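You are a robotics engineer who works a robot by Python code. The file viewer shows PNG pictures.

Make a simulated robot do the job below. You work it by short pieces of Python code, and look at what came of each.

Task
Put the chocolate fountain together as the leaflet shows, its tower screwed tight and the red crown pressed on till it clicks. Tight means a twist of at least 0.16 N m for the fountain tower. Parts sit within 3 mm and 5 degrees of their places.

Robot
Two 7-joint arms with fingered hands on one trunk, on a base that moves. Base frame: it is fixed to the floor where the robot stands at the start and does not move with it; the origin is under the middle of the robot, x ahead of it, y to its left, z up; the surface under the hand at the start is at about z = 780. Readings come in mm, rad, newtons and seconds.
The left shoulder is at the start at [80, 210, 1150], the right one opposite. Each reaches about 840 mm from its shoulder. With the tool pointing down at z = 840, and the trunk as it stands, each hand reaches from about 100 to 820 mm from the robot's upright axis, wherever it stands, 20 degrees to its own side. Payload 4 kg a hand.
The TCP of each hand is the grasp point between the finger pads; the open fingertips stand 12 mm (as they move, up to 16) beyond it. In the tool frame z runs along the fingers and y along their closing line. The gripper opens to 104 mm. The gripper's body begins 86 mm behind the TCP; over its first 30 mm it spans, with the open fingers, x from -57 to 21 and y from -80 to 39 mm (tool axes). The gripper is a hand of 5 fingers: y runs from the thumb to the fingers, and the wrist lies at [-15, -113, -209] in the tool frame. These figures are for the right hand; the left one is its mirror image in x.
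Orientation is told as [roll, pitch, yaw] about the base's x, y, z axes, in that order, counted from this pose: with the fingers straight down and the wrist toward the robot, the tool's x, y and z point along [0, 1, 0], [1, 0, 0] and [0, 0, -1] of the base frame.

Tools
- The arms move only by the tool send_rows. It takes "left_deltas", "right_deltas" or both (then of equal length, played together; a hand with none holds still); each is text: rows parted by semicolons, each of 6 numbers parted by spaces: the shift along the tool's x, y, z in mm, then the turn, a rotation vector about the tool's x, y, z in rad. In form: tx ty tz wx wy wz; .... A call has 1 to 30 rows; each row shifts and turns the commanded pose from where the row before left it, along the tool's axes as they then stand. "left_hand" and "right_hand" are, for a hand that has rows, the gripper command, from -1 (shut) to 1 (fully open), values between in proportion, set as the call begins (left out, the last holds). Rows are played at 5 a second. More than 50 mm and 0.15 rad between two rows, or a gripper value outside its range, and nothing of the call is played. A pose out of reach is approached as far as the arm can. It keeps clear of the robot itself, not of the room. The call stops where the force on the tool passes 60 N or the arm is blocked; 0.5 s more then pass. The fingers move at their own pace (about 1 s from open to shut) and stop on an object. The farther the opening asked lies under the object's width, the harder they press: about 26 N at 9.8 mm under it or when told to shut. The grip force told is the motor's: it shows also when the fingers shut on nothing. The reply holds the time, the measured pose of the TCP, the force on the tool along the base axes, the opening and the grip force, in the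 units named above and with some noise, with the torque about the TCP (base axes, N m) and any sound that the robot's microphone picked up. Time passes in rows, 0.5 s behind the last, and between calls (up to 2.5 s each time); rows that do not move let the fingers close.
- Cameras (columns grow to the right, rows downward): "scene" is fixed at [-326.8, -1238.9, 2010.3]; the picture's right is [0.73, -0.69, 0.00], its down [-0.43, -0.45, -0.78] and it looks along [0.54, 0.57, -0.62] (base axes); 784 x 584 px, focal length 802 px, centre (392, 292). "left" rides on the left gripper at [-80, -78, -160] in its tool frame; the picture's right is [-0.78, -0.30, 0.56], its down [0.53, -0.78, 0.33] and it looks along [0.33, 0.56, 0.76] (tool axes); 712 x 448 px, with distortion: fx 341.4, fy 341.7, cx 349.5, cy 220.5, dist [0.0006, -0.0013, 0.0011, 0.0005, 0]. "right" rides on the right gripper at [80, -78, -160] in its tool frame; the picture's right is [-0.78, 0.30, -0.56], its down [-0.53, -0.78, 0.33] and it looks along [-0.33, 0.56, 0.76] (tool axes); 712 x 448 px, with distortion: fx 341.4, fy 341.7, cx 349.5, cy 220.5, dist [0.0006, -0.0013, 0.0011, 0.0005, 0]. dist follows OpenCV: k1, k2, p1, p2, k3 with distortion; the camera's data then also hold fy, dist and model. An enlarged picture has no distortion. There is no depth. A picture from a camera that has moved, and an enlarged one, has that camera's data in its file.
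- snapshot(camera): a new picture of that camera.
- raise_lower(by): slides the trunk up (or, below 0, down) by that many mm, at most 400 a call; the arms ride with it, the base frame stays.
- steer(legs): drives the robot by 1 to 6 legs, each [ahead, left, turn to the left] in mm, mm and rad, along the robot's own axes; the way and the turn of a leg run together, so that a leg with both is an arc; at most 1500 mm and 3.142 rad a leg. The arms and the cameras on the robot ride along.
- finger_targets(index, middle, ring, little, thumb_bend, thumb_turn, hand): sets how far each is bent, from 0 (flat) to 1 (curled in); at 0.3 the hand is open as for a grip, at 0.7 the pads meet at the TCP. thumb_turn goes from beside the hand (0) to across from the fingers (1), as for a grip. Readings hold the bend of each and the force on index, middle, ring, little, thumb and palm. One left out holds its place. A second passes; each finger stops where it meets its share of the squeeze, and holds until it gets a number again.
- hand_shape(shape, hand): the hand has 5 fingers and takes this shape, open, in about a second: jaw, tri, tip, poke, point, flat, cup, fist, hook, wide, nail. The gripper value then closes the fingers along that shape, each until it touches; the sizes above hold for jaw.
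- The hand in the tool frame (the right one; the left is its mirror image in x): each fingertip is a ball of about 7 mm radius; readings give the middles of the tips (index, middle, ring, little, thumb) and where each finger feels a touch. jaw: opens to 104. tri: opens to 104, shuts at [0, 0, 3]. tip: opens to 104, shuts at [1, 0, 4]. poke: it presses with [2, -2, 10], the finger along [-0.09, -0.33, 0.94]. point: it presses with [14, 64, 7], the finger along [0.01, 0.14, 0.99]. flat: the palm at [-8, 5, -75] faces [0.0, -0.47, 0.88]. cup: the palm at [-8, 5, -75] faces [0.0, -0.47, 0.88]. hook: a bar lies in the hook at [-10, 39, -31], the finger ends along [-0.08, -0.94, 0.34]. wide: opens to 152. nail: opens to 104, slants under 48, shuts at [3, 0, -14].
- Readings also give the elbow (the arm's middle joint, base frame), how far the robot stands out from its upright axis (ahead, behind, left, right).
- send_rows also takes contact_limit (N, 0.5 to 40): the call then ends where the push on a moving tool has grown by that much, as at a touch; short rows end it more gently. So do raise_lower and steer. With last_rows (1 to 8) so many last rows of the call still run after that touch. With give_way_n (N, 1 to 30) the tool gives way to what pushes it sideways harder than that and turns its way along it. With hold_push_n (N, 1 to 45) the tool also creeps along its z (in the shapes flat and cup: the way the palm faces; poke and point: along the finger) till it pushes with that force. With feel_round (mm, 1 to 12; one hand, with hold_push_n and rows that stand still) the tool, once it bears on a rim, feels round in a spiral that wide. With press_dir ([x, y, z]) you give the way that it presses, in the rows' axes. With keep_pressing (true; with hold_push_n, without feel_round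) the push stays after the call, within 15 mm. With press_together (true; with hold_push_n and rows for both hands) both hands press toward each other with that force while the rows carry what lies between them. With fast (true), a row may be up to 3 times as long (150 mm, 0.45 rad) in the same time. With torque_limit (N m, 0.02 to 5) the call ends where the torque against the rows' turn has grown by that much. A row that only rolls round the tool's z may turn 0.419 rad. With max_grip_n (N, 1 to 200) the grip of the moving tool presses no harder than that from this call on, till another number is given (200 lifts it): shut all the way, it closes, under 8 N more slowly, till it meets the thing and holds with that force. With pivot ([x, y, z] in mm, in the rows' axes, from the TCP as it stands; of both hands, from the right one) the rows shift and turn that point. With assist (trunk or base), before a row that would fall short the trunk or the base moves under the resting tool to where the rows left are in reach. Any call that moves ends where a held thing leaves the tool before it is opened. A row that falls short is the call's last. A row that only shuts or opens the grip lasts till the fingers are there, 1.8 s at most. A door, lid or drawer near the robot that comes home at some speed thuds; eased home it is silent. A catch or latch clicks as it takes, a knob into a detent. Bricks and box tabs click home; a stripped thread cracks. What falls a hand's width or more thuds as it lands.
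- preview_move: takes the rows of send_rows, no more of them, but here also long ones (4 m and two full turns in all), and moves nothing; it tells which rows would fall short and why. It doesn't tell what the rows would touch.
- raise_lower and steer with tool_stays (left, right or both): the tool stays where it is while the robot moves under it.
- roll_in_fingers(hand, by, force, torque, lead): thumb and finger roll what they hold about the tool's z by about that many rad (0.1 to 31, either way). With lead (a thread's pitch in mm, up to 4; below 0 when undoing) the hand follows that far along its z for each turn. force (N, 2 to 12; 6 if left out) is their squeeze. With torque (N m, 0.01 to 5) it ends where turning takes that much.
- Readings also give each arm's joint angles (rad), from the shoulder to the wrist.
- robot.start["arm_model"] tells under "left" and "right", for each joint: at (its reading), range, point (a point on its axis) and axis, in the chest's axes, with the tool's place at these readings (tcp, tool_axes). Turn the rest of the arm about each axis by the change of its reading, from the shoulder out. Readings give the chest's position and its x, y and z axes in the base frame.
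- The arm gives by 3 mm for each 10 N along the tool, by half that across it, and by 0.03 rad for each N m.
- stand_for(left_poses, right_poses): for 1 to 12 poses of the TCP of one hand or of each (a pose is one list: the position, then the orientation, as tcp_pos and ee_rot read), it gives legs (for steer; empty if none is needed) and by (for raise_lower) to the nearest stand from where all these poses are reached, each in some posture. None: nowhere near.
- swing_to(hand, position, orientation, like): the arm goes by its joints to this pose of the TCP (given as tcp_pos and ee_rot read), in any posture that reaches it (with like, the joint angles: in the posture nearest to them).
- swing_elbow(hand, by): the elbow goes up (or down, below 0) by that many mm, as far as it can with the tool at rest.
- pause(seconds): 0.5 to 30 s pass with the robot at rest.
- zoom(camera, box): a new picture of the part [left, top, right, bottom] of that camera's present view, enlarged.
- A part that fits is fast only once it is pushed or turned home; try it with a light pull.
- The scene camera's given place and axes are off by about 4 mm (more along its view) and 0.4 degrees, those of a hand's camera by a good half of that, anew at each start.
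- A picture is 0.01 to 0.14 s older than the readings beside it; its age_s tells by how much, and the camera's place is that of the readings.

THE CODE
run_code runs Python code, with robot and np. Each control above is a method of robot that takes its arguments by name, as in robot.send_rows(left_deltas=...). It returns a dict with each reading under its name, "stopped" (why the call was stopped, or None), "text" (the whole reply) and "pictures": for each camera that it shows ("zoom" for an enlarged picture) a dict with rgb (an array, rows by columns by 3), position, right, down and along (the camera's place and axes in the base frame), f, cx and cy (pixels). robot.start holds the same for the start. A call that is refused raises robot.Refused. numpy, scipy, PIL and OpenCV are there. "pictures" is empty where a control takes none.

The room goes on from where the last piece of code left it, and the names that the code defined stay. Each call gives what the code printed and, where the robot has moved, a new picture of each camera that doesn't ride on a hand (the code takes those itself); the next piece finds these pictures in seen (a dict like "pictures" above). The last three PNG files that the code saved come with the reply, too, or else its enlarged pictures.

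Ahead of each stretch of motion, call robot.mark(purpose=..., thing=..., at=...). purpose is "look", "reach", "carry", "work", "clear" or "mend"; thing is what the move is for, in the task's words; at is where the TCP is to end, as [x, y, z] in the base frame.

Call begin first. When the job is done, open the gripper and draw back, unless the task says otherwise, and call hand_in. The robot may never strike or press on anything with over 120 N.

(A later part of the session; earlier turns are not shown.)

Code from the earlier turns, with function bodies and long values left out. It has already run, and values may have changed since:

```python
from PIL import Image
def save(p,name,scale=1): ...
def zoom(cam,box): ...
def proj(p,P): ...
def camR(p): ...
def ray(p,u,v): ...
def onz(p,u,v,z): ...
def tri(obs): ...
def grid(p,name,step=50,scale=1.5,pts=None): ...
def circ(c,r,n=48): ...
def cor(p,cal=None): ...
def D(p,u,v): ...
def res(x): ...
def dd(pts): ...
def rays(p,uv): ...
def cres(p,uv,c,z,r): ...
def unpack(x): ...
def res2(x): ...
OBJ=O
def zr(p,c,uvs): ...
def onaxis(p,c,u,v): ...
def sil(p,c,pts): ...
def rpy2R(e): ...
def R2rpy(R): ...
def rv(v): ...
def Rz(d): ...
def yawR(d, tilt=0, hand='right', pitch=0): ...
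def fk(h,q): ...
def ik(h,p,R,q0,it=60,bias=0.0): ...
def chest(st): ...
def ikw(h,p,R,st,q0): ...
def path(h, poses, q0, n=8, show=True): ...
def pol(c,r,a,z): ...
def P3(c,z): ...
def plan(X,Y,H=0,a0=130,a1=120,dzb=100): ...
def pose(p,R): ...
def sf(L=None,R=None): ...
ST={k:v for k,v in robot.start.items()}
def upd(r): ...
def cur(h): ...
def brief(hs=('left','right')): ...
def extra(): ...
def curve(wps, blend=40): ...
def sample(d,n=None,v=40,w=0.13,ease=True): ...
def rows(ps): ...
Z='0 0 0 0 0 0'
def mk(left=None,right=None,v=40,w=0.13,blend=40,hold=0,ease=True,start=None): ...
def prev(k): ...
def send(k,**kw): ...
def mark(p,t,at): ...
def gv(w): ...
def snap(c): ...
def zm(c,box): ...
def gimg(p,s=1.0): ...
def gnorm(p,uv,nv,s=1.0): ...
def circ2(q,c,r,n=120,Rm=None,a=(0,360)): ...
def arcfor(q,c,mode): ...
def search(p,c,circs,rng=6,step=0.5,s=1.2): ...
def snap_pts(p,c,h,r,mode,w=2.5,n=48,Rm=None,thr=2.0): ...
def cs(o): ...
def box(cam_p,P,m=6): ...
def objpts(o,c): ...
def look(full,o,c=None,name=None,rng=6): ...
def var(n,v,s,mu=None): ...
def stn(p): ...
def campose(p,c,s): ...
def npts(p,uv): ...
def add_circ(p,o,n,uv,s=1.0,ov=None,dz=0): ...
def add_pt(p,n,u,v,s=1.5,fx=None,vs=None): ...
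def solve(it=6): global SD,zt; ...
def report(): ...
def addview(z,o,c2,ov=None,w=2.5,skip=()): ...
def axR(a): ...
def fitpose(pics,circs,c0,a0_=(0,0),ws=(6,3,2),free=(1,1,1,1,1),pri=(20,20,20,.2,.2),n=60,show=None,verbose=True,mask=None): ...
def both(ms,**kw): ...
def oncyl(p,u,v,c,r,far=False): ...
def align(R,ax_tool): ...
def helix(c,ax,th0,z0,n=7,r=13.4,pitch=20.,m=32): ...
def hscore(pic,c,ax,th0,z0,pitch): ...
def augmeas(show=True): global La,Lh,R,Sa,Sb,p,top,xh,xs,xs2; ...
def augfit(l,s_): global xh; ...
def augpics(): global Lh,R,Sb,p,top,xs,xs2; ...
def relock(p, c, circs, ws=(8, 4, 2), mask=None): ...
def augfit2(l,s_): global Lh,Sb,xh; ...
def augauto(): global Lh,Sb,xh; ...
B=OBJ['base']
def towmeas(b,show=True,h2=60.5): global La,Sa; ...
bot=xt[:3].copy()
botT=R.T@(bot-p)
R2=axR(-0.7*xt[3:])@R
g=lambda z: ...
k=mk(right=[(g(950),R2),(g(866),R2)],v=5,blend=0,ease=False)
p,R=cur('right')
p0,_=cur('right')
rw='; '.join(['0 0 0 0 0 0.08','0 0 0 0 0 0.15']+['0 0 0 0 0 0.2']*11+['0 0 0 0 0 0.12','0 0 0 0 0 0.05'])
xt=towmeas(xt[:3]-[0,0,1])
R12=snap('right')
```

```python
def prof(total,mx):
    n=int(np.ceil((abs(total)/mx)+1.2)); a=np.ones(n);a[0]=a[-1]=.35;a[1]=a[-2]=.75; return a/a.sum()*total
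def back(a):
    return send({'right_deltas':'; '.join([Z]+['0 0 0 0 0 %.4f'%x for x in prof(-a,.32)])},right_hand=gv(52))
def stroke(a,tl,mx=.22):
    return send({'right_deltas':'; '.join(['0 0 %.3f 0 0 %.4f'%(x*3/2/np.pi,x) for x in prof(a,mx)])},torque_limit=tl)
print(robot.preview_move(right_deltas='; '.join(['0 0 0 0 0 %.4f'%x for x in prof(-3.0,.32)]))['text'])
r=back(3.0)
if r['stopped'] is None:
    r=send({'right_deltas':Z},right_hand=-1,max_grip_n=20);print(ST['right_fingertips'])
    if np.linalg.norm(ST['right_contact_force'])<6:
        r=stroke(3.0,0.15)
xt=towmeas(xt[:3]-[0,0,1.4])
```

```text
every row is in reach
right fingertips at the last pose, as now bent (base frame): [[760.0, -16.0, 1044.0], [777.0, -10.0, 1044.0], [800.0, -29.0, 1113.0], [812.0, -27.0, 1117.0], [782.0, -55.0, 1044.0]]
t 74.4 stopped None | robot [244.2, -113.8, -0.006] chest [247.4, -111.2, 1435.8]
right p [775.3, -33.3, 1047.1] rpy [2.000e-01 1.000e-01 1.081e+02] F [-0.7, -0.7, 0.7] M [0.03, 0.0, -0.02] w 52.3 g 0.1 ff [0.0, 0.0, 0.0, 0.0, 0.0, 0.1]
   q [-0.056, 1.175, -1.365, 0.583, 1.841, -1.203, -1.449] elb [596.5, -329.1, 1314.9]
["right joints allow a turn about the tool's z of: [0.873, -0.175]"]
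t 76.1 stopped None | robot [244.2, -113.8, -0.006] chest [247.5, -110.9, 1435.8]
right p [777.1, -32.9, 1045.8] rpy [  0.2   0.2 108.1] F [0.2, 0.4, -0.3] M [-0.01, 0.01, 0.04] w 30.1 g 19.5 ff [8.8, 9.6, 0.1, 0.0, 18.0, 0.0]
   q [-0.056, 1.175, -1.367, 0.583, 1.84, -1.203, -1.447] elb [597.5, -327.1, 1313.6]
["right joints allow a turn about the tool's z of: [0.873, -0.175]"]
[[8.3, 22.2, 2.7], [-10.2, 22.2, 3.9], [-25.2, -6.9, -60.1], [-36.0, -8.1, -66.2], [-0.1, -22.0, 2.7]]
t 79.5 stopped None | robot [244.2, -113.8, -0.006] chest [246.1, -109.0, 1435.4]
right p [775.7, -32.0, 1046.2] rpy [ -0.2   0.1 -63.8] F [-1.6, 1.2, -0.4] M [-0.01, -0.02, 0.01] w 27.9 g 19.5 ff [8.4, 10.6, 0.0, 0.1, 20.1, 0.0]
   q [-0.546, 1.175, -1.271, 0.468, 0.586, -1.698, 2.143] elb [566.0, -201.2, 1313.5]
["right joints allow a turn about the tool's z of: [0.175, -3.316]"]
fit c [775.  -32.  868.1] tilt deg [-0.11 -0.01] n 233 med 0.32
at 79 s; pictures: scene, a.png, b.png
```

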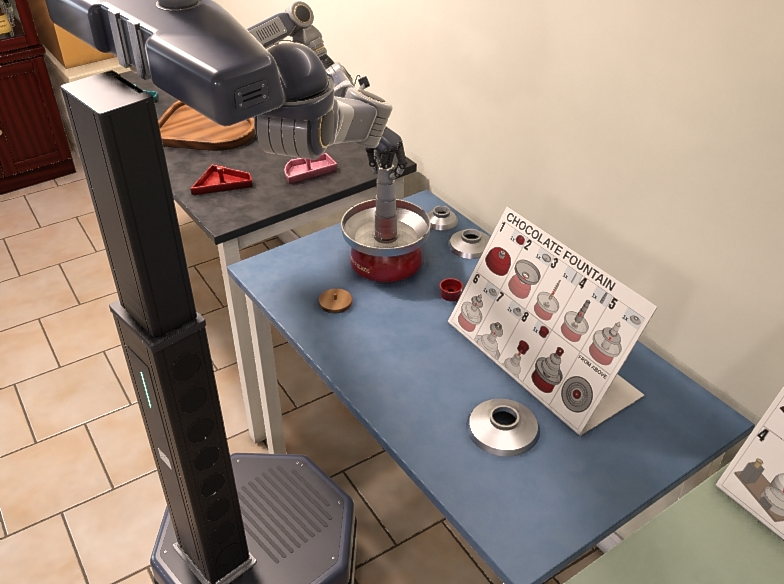

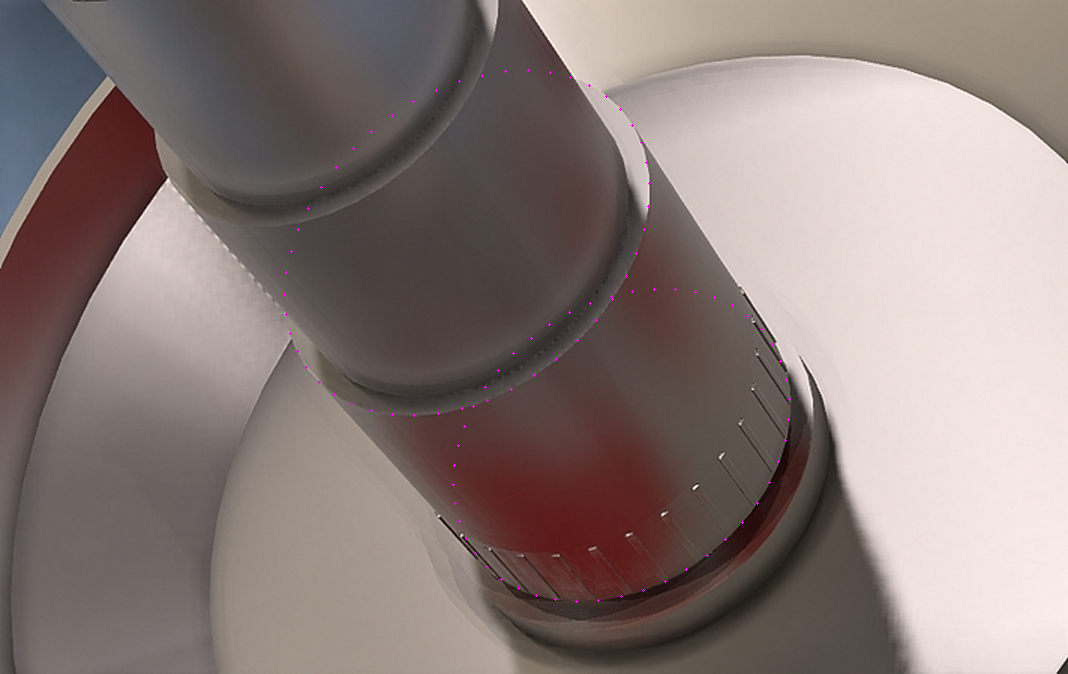

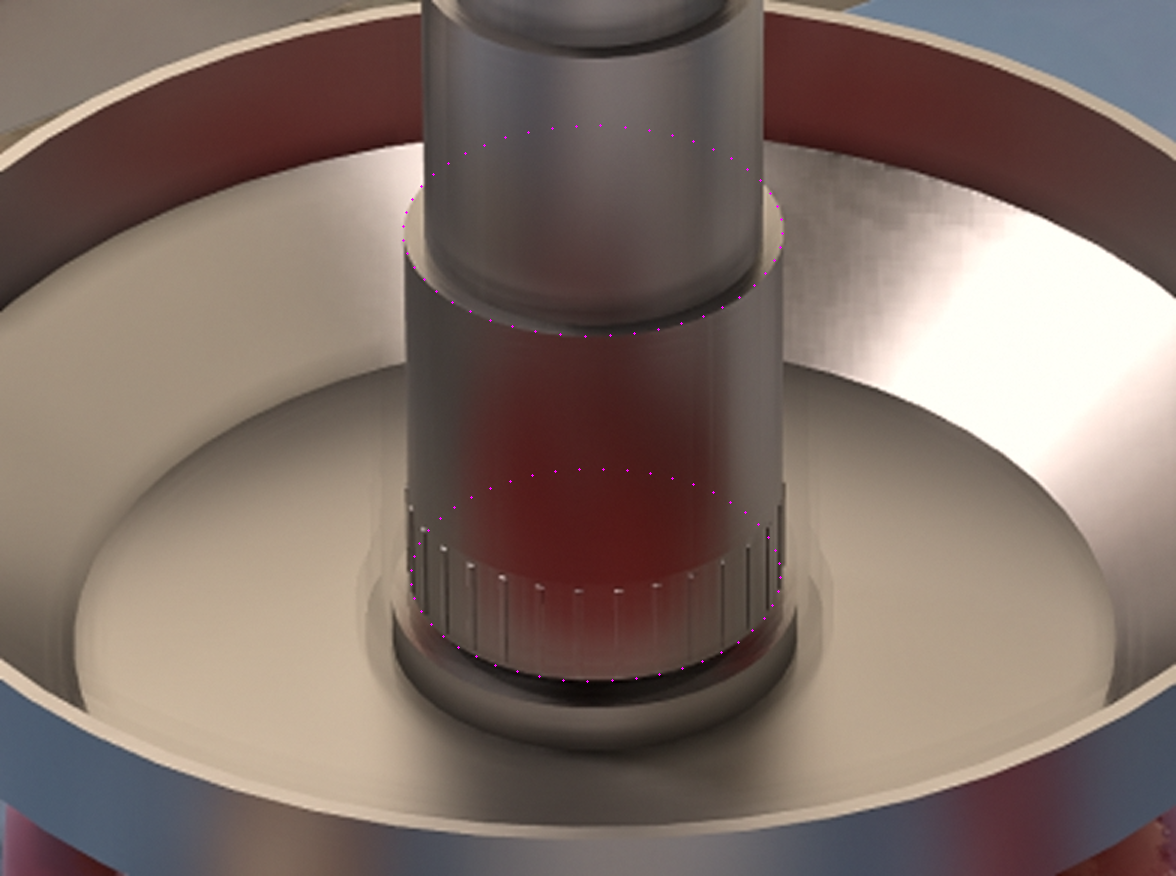

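```python
r=back(3.0)
if r['stopped'] is None:
    r=send({'right_deltas':Z},right_hand=-1,max_grip_n=11);print(ST['right_fingertips'])
    if np.linalg.norm(ST['right_contact_force'])<6:
        a=[.08,.16]+[.22]*8+[.18,.15,.13,.12,.11,.1,.1,.07,.04];print(sum(a))
        r=send({'right_deltas':'; '.join(['0 0 %.3f 0 0 %.4f'%(x*3/2/np.pi,x) for x in a])},torque_limit=0.13)
xt=towmeas(xt[:3]-[0,0,1.4])
```

```text
t 83.4 stopped None | robot [244.2, -113.8, -0.006] chest [246.5, -109.8, 1434.8]
right p [775.9, -32.5, 1046.3] rpy [  0.2  -0.3 108.3] F [0.1, 0.7, 0.3] M [-0.01, 0.01, 0.02] w 51.9 g 0.0 ff [0.0, 0.0, 0.1, 0.0, 0.1, 0.0]
   q [-0.052, 1.194, -1.438, 0.579, 1.922, -1.183, -1.461] elb [598.7, -327.3, 1321.0]
["right joints allow a turn about the tool's z of: [0.698, -0.175]"]
t 85.1 stopped None | robot [244.2, -113.8, -0.006] chest [246.5, -109.8, 1434.8]
right p [775.2, -33.8, 1044.7] rpy [  0.5  -0.2 108.1] F [-0.1, 0.3, 0.6] M [-0.02, 0.0, -0.02] w 31.6 g 7.7 ff [3.2, 3.9, 0.1, 0.0, 6.5, 0.0]
   q [-0.052, 1.194, -1.44, 0.581, 1.92, -1.182, -1.456] elb [599.8, -330.6, 1323.2]
["right joints allow a turn about the tool's z of: [0.698, -0.175]"]
[[7.5, 23.2, 3.9], [-8.9, 23.7, 3.6], [-25.3, -6.8, -59.9], [-36.3, -8.1, -66.8], [1.1, -23.5, 3.1]]
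3.0
t 89.3 stopped None | robot [244.2, -113.9, -0.006] chest [246.8, -109.5, 1436.1]
right p [774.3, -31.1, 1044.3] rpy [ -0.3   0.1 -64. ] F [-0.2, 0.1, -0.2] M [-0.01, 0.03, 0.04] w 31.2 g 10.9 ff [4.9, 5.1, 0.1, 0.0, 9.3, 0.0]
   q [-0.546, 1.18, -1.309, 0.466, 0.623, -1.691, 2.152] elb [568.2, -196.7, 1317.3]
["right joints allow a turn about the tool's z of: [0.175, -2.094]"]
fit c [775.  -32.  866.8] tilt deg [-0.15 -0.01] n 229 med 0.32
at 89 s; pictures: scene, a.png, b.png
```

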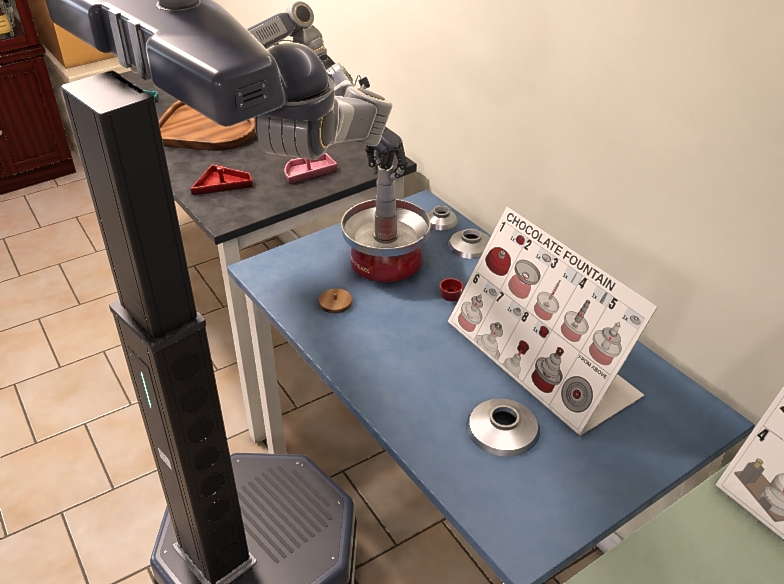

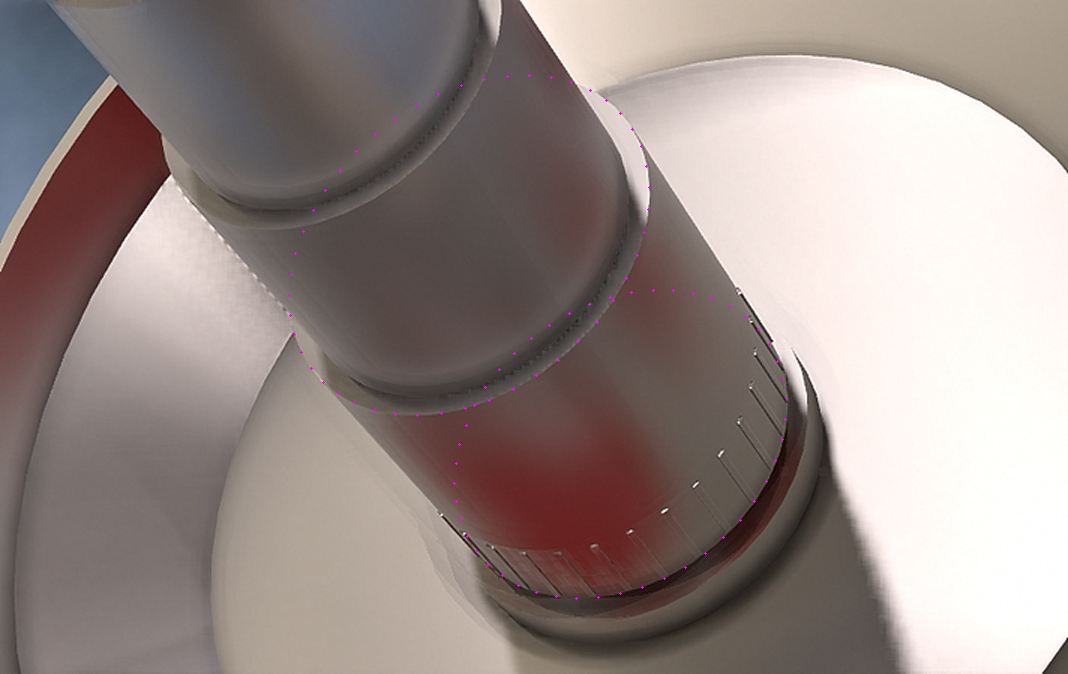

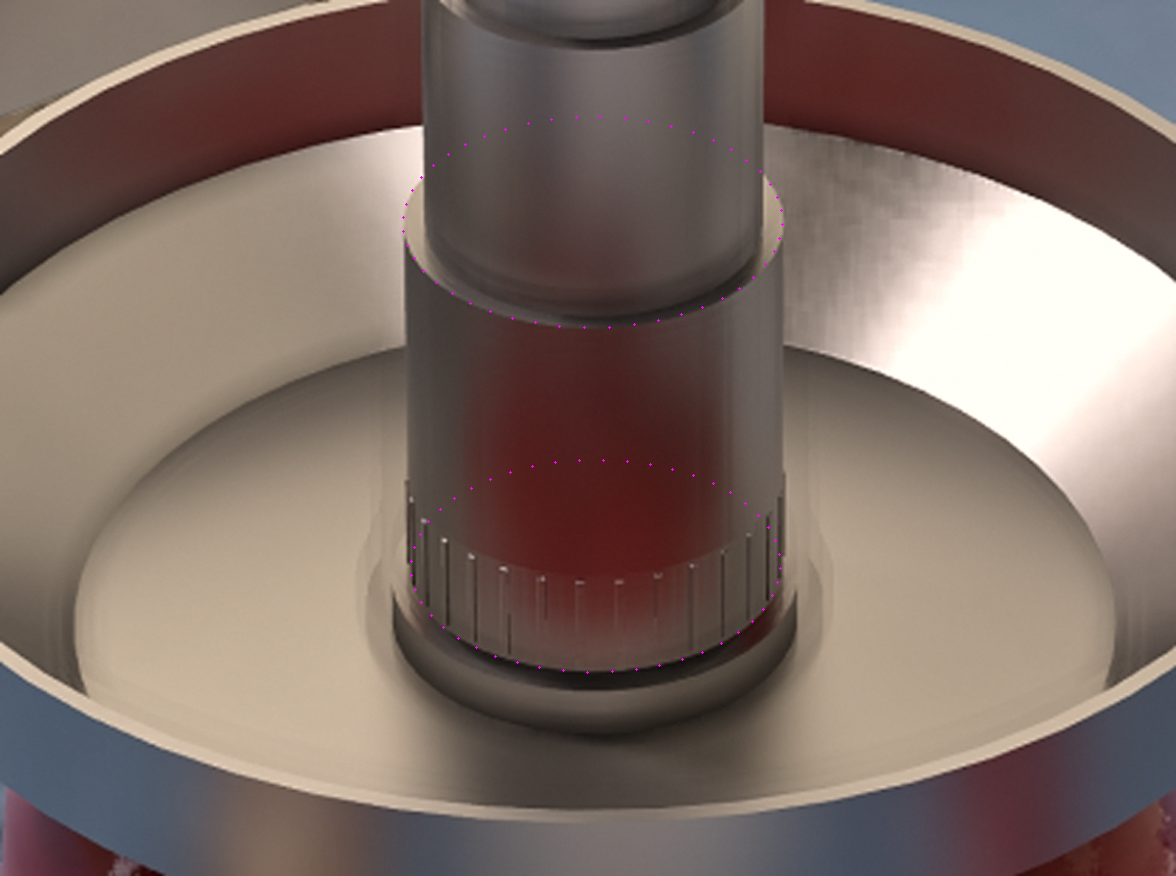

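```python
Sb0=zm('scene',[338,190,435,292])
r=back(3.0)
if r['stopped'] is None:
    r=send({'right_deltas':Z},right_hand=-1,max_grip_n=16);print(ST['right_fingertips'])
    if np.linalg.norm(ST['right_contact_force'])<6:
        a=[.06]+[.14]*6+[.1]*21;print(sum(a))
        r=send({'right_deltas':'; '.join(['0 0 %.3f 0 0 %.4f'%(x*2.8/2/np.pi,x) for x in a])},torque_limit=0.17)
xt=towmeas(xt[:3]-[0,0,1.0])
```

```text
t 93.5 stopped None | robot [244.2, -113.8, -0.006] chest [247.1, -109.3, 1435.5]
right p [774.0, -31.2, 1044.5] rpy [  0.3  -0.2 107.8] F [-0.5, -0.3, -0.2] M [0.03, 0.0, 0.01] w 51.2 g 0.0 ff [0.1, 0.1, 0.1, 0.0, 0.0, 0.0]
   q [-0.051, 1.197, -1.464, 0.585, 1.943, -1.168, -1.456] elb [599.9, -330.2, 1323.8]
["right joints allow a turn about the tool's z of: [0.698, -0.175]"]
t 94.8 stopped None | robot [244.2, -113.8, -0.006] chest [247.2, -109.3, 1435.5]
right p [774.5, -31.6, 1044.5] rpy [ 3.000e-01 -1.000e-01  1.077e+02] F [0.1, -0.2, 0.3] M [0.01, 0.01, -0.02] w 29.8 g 16.3 ff [4.4, 5.7, 0.0, 0.0, 9.7, 0.0]
   q [-0.049, 1.197, -1.466, 0.586, 1.941, -1.166, -1.452] elb [602.0, -332.4, 1324.1]
["right joints allow a turn about the tool's z of: [0.698, -0.175]"]
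[[8.5, 22.1, 3.8], [-8.8, 21.6, 4.1], [-25.2, -6.6, -57.6], [-36.6, -8.0, -63.5], [-0.4, -23.1, 3.5]]
3.0
t 100.8 stopped None | robot [244.2, -113.8, -0.006] chest [246.3, -107.9, 1434.9]
right p [776.0, -32.5, 1043.0] rpy [ -0.4  -0.1 -63.9] F [0.0, 1.1, -0.5] M [-0.04, 0.02, 0.02] w 28.2 g 16.4 ff [7.0, 8.9, 0.0, 0.0, 16.0, 0.0]
   q [-0.541, 1.206, -1.419, 0.461, 0.735, -1.672, 2.168] elb [569.1, -197.2, 1324.9]
["right joints allow a turn about the tool's z of: [0.175, -1.92]"]
fit c [775.1 -32.1 865.3] tilt deg [-0.12  0.03] n 236 med 0.32
at 101 s; pictures: scene, a.png, b.png
```

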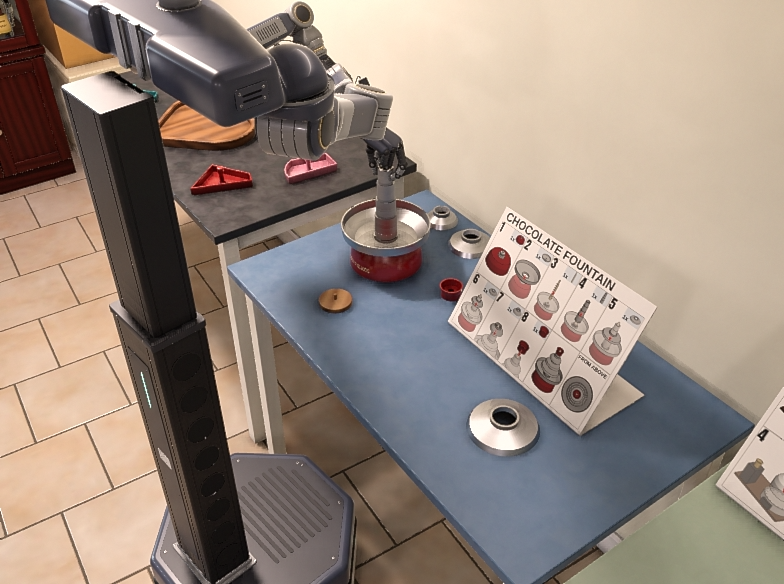

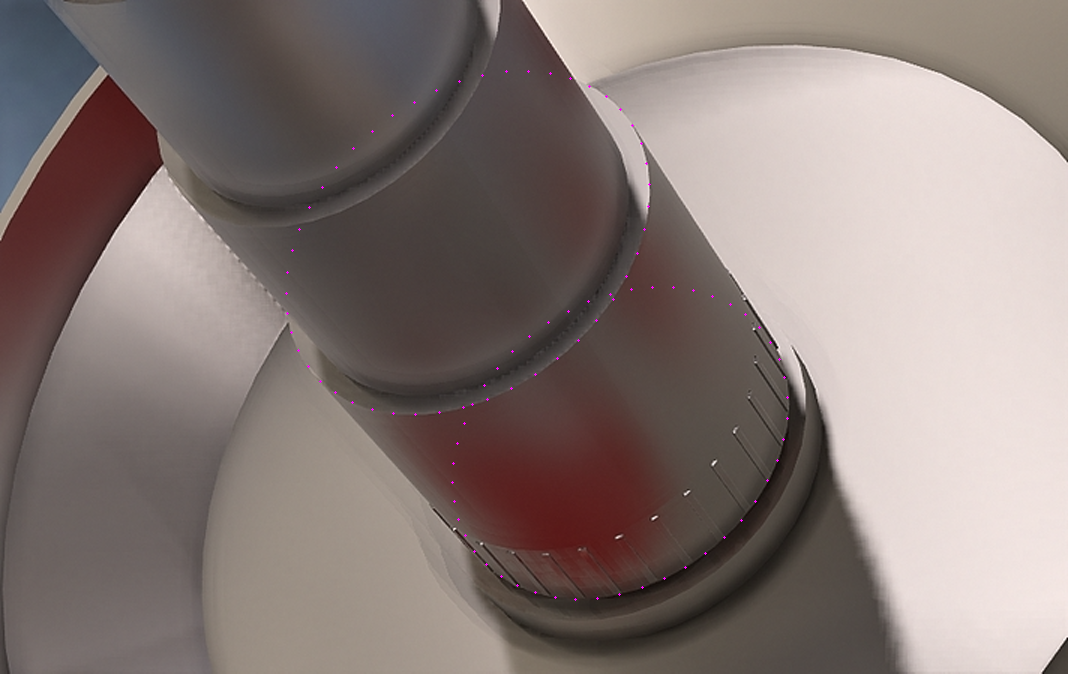

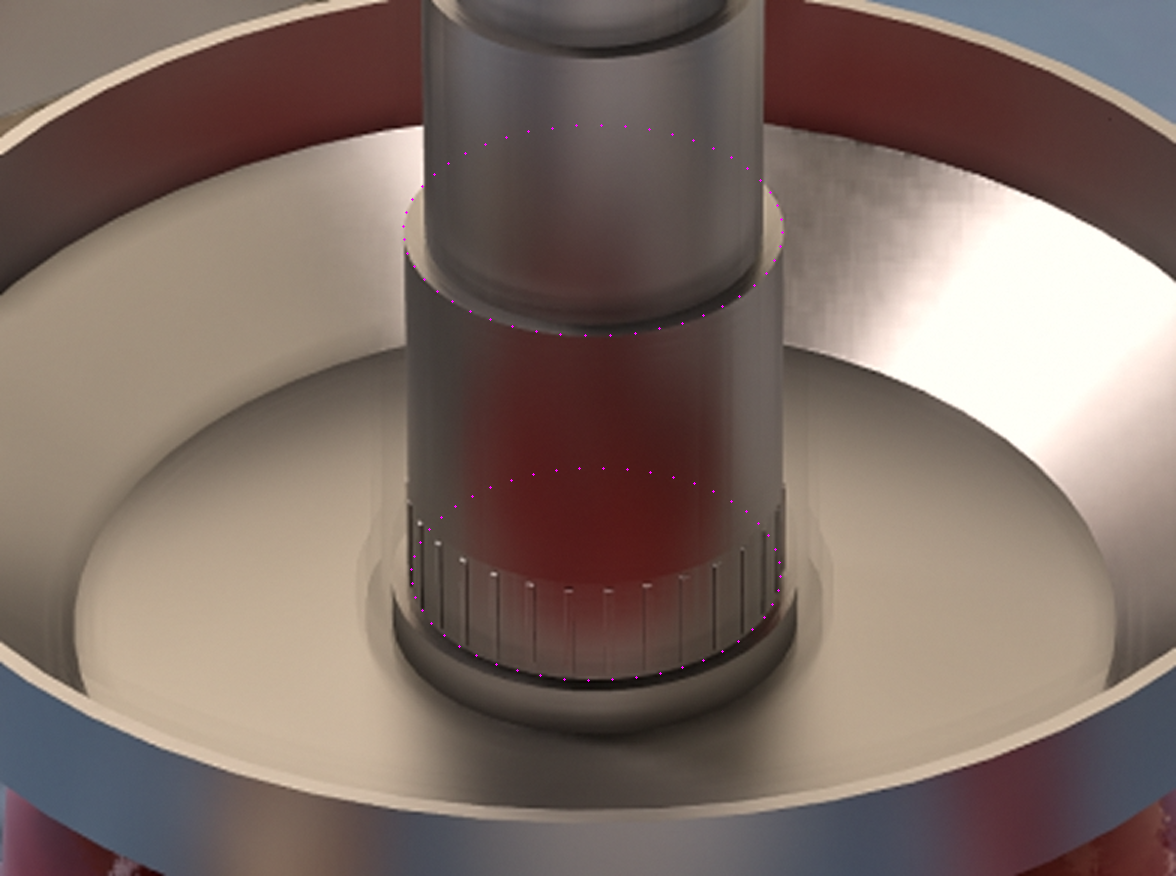

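```python
r=back(2.1)
if r['stopped'] is None:
    r=send({'right_deltas':Z},right_hand=-1,max_grip_n=18);print(ST['right_fingertips'])
    if np.linalg.norm(ST['right_contact_force'])<6:
        a=[.05]+[.1]*5+[.07]*22;print(sum(a))
        r=send({'right_deltas':'; '.join(['0 0 %.3f 0 0 %.4f'%(x*2.0/2/np.pi,x) for x in a])},torque_limit=0.17)
xt=towmeas(xt[:3]-[0,0,0.4])
Sb1=zm('scene',[338,190,435,292]);grid(Sb1,'c.png',0)
```

```text
t 103.9 stopped None | robot [244.1, -113.8, -0.006] chest [246.3, -111.1, 1433.8]
right p [774.6, -33.7, 1044.1] rpy [-0.1  0.2 56.2] F [-0.4, -0.6, -0.2] M [-0.02, 0.01, 0.01] w 52.4 g 0.1 ff [0.1, 0.0, 0.0, 0.0, 0.0, 0.0]
   q [0.173, 1.312, -1.88, 1.183, 1.328, -0.553, 0.162] elb [607.2, -392.5, 1365.5]
["right joints allow a turn about the tool's z of: [0.0, 0.0]"]
t 105.6 stopped None | robot [244.2, -113.8, -0.006] chest [246.6, -110.9, 1433.8]
right p [775.1, -33.4, 1043.9] rpy [-0.1  0.2 56.1] F [1.5, 0.3, 0.2] M [0.03, -0.03, -0.02] w 29.4 g 14.1 ff [5.9, 6.9, 0.0, 0.1, 12.2, 0.0]
   q [0.171, 1.312, -1.88, 1.182, 1.325, -0.553, 0.168] elb [607.2, -392.5, 1365.5]
["right joints allow a turn about the tool's z of: [0.0, 0.0]"]
[[9.2, 22.2, 3.2], [-9.8, 20.6, 4.0], [-25.1, -6.9, -61.2], [-35.8, -7.5, -65.8], [-0.6, -23.6, 3.1]]
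2.0900000000000003
t 111.9 stopped stopped in row 28 (right hand): the torque grew by the amount asked; the commanded pose is now the measured one | robot [244.2, -113.8, -0.006] chest [245.6, -110.5, 1435.5]
right p [777.5, -32.4, 1042.8] rpy [ -0.2  -0.2 -61.5] F [-0.4, 1.3, 0.6] M [0.01, 0.01, 0.19] w 27.0 g 18.0 ff [8.5, 8.8, 0.1, 0.0, 17.3, 0.0]
   q [-0.522, 1.211, -1.464, 0.501, 0.756, -1.662, 2.159] elb [574.7, -202.9, 1328.9]
["right joints allow a turn about the tool's z of: [0.175, -1.92]", 'stopped in row 28 (right hand): the torque grew by the amount asked; the commanded pose is now the measured one']
fit c [773.5 -32.8 864. ] tilt deg [1.09 0.5 ] n 225 med 0.56
at 112 s; pictures: scene, a.png, b.png, c.png
```

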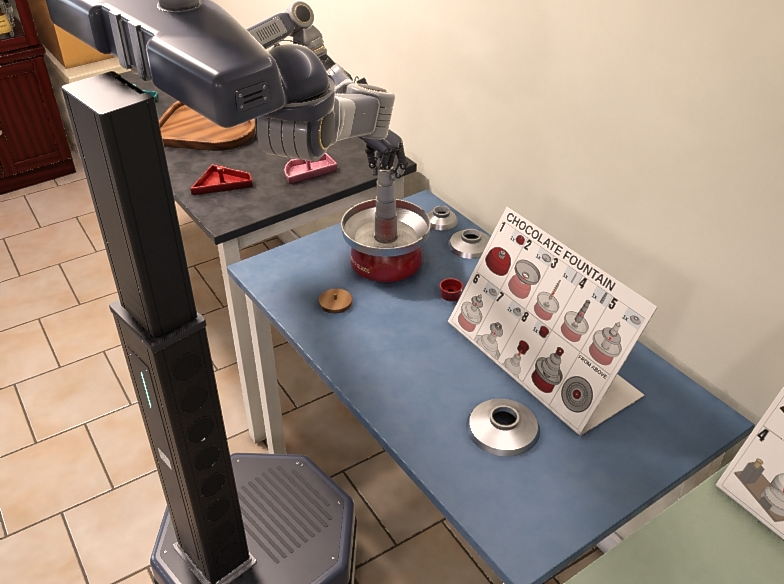

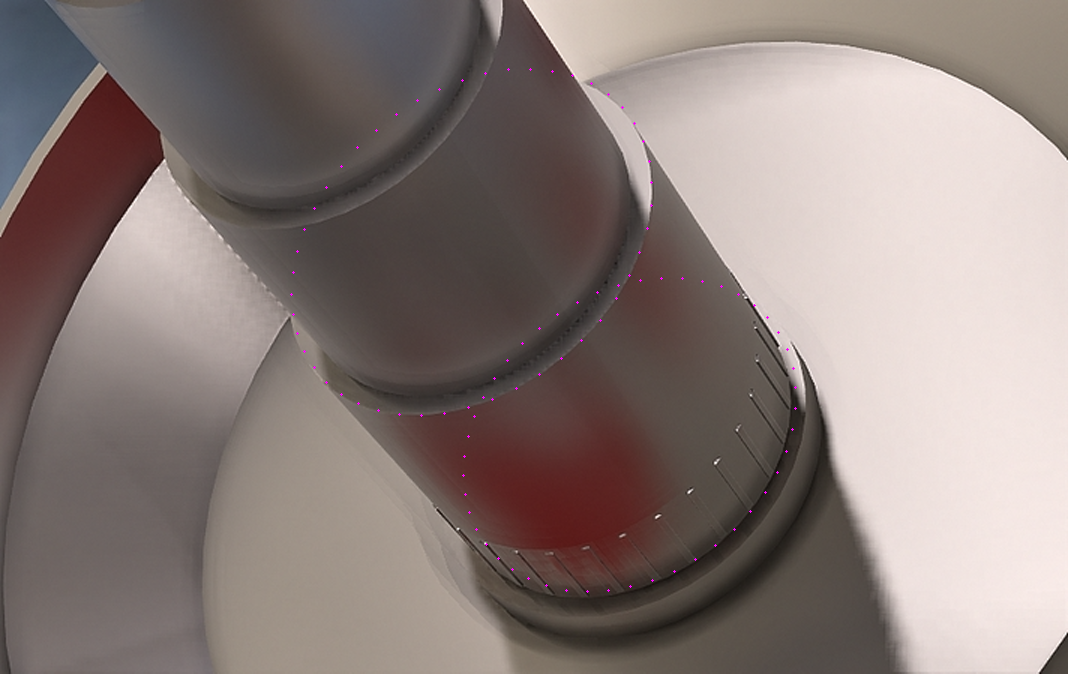

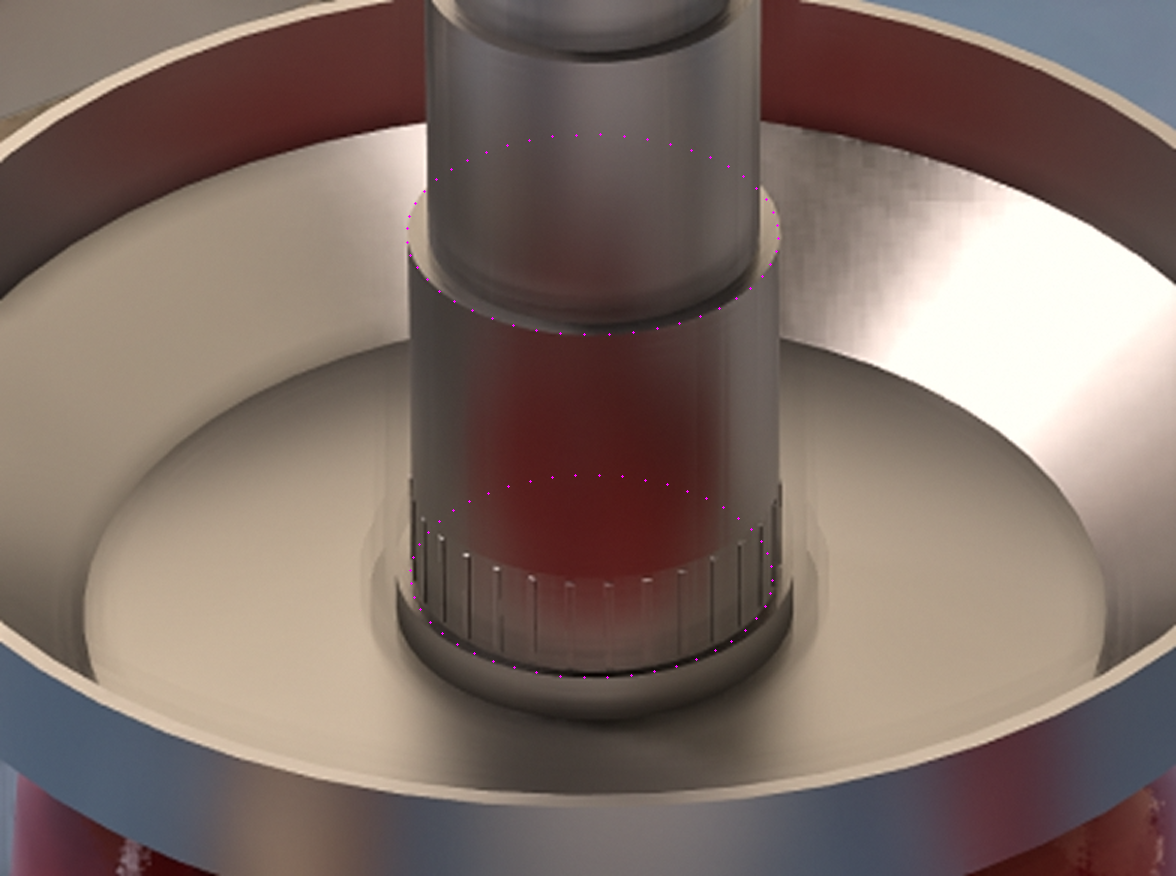

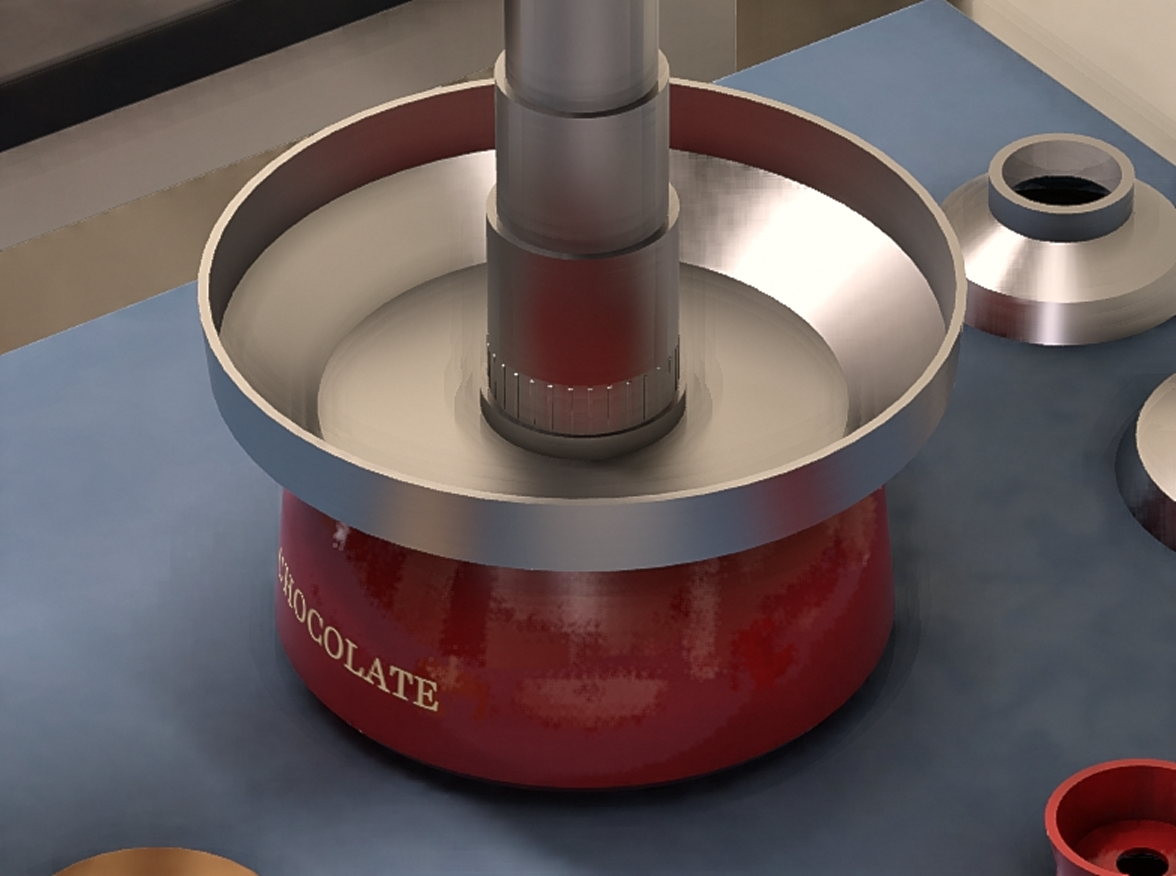

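```python
rw='; '.join(['0 0 0 0 0 0.035']*5+[Z]*3)
print(robot.preview_move(right_deltas=rw)['text'][:200])
r=send({'right_deltas':rw},torque_limit=0.09)
Sb2=zm('scene',[338,190,435,292]);grid(Sb2,'c.png',0)
d=np.abs(Sb2['rgb'].astype(int)-Sb1['rgb']).max(2);Image.fromarray(np.clip(d*4,0,255).astype(np.uint8)).save('a.png')
```

```text
every row is in reach
right fingertips at the last pose, as now bent (base frame): [[791.0, -49.0, 1039.0], [774.0, -55.0, 1039.0], [751.0, -37.0, 1109.0], [739.0, -39.0, 1114.0], [766.0, -12.0, 1040.
t 112.9 stopped stopped in row 3 (right hand): the torque grew by the amount asked; the commanded pose is now the measured one | robot [244.1, -113.9, -0.006] chest [245.5, -110.5, 1435.5]
right p [777.3, -32.2, 1042.7] rpy [ -0.5  -0.2 -63.3] F [-0.4, 0.1, 1.1] M [-0.03, -0.03, 0.37] w 27.2 g 18.0 ff [9.9, 9.3, 0.0, 0.0, 18.9, 0.0]
   q [-0.546, 1.215, -1.45, 0.456, 0.759, -1.665, 2.162] elb [569.6, -193.4, 1329.0]
["right joints allow a turn about the tool's z of: [0.175, -2.094]", 'stopped in row 3 (right hand): the torque grew by the amount asked; the commanded pose is now the measured one']
at 113 s; pictures: scene, c.png, a.png
```

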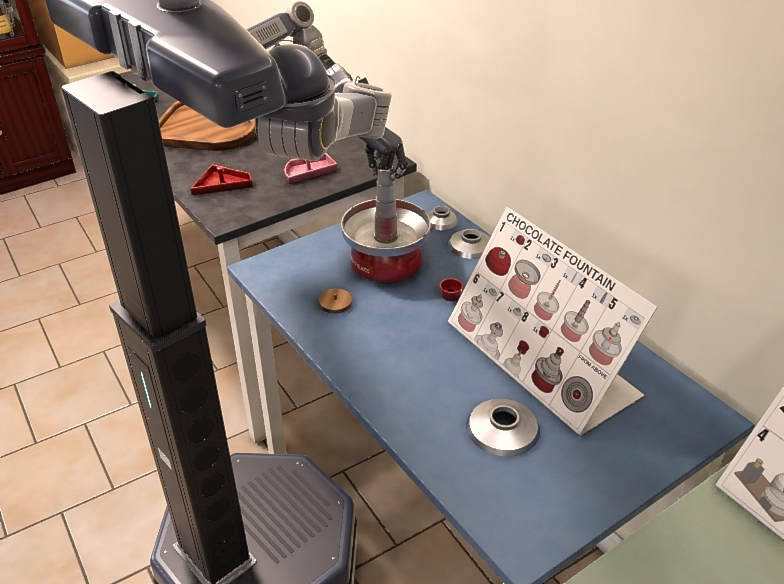

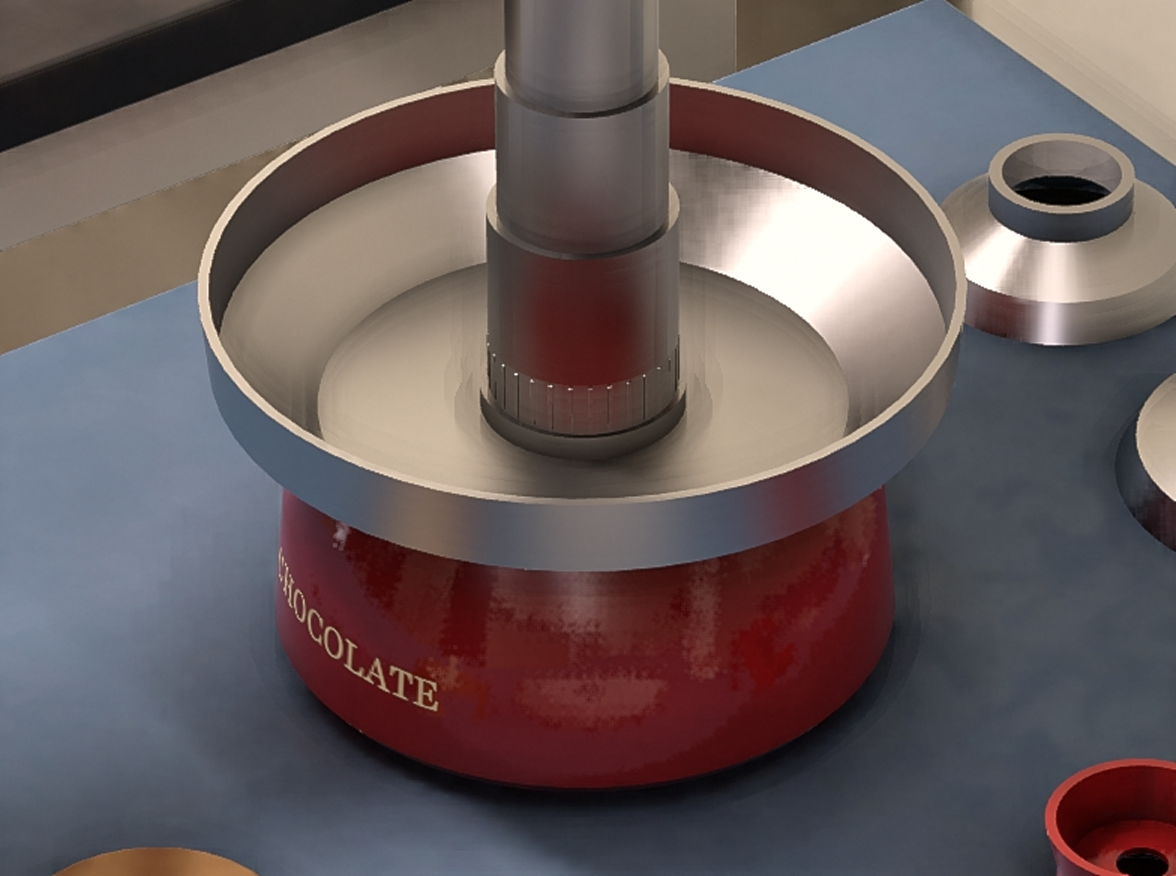

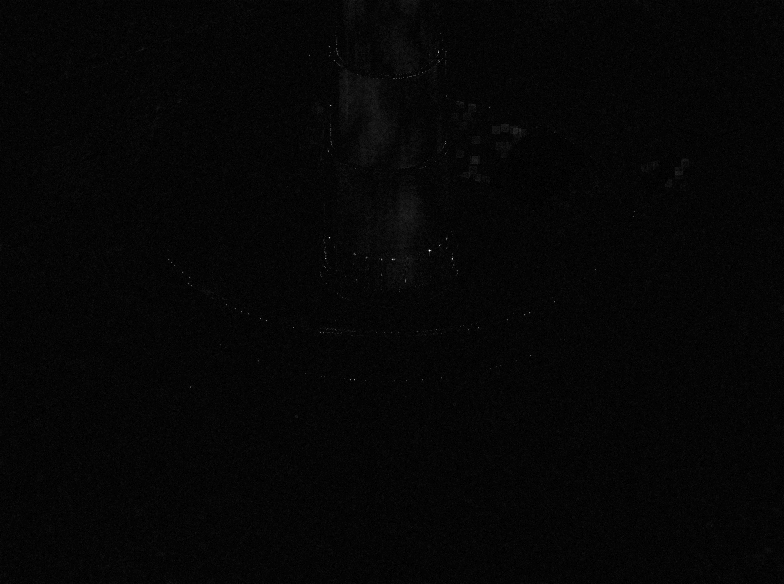

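```python
mark('clear','tower',[777,-32,1100])
r=send({'right_deltas':Z},right_hand=gv(60))
p,R=cur('right');G=OBJ['big'];RB=yawR(-55,42)
k=mk(right=[(p+[0,0,62],R),([700,-230,1090],yawR(-55,12)),(P3(G,930)+[10,40,0],RB),(P3(G,868),RB)],v=45,w=.14,blend=40);prev(k)
k2=mk(right=[(p+[0,0,62],R),([700,-230,1090],yawR(-55,12)),(P3(G,930)+[10,40,0],RB),(P3(G,868),RB),(P3(G,812),RB),(P3(G,1000)+[0,100,0],RB),(P3(B,1120),yawR(-30,42)),(P3(B,930),yawR(-30,42))],v=90,w=.3)
print(robot.preview_move(**k2)['text'])
```

```text
t 114.6 stopped None | robot [244.2, -113.8, -0.006] chest [245.9, -110.2, 1435.5]
right p [777.8, -32.2, 1042.8] rpy [ -0.5  -0.2 -63.8] F [0.9, 0.1, 1.2] M [0.0, 0.02, 0.0] w 59.1 g 0.1 ff [0.1, 0.0, 0.0, 0.0, 0.1, 0.0]
   q [-0.552, 1.215, -1.447, 0.445, 0.763, -1.667, 2.166] elb [571.3, -190.8, 1327.5]
["right joints allow a turn about the tool's z of: [0.175, -2.094]"]
{'right_deltas': 18}
every row is in reach
right fingertips at the last pose, as now bent (base frame): [[601.0, -626.0, 869.0], [591.0, -634.0, 857.0], [522.0, -628.0, 890.0], [510.0, -635.0, 887.0], [550.0, -569.0, 863.0]]
every row is in reach
right fingertips at the last pose, as now bent (base frame): [[809.0, -43.0, 933.0], [803.0, -54.0, 922.0], [739.0, -78.0, 955.0], [731.0, -90.0, 952.0], [739.0, -12.0, 927.0]]
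at 115 s; pictures: scene
```

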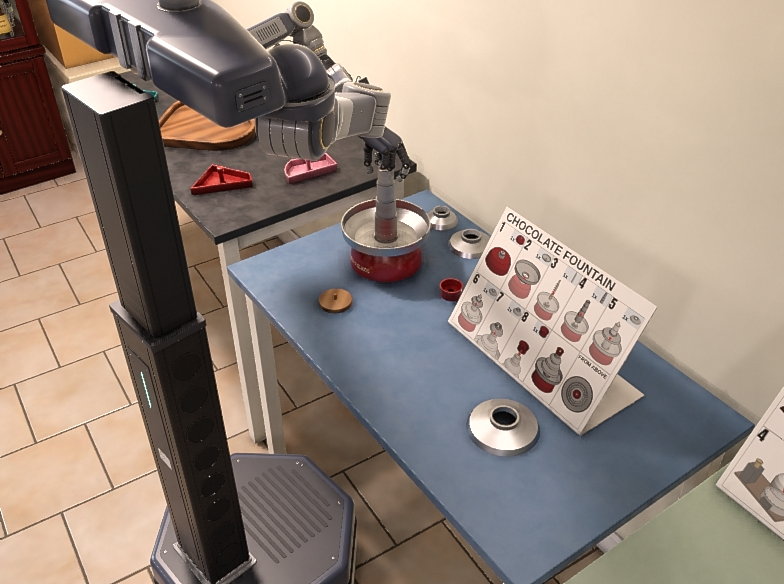

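```python
k=mk(right=[(p+[0,0,66],R),([700,-230,1095],yawR(-55,12)),(P3(G,930)+[10,40,0],RB),(P3(G,868),RB)],v=45,w=.14,blend=32)
mark('reach','large tier',P3(G,812))
r=send(k)
upd(robot.hand_shape(shape='tip',hand='right'));print(ST['right_fingertips'],ST['right_bend'],ST['right_grip_width'])
R13=snap('right');grid(R13,'a.png',0)
Sh=zm('scene',[420,330,560,460]);grid(Sh,'b.png')
La=zm('left',[320,30,470,190]);grid(La,'c.png')
```

```text
t 121.1 stopped None | robot [244.2, -113.8, -0.006] chest [243.9, -112.4, 1434.1]
right p [571.8, -602.5, 865.8] rpy [ 42.1   0.1 -54.5] F [-0.3, -0.6, 0.7] M [0.0, -0.01, 0.02] w 58.9 g 0.0 ff [0.0, 0.0, 0.0, 0.0, 0.1, 0.1]
   q [-1.066, -0.794, 0.881, 0.993, 0.141, 0.326, 1.649] elb [201.0, -508.4, 1233.0]
["right joints allow a turn about the tool's z of: [2.443, -0.873]"]
[[1.0, 58.6, 2.6], [-9.7, -3.9, -41.6], [-25.5, -7.1, -56.3], [-35.8, -9.1, -61.8], [0.0, -59.4, 1.9]] [0.32, 0.9, 0.95, 0.96, 0.34, 0.98] 90.1
at 122 s; pictures: scene, a.png, b.png, c.png
```

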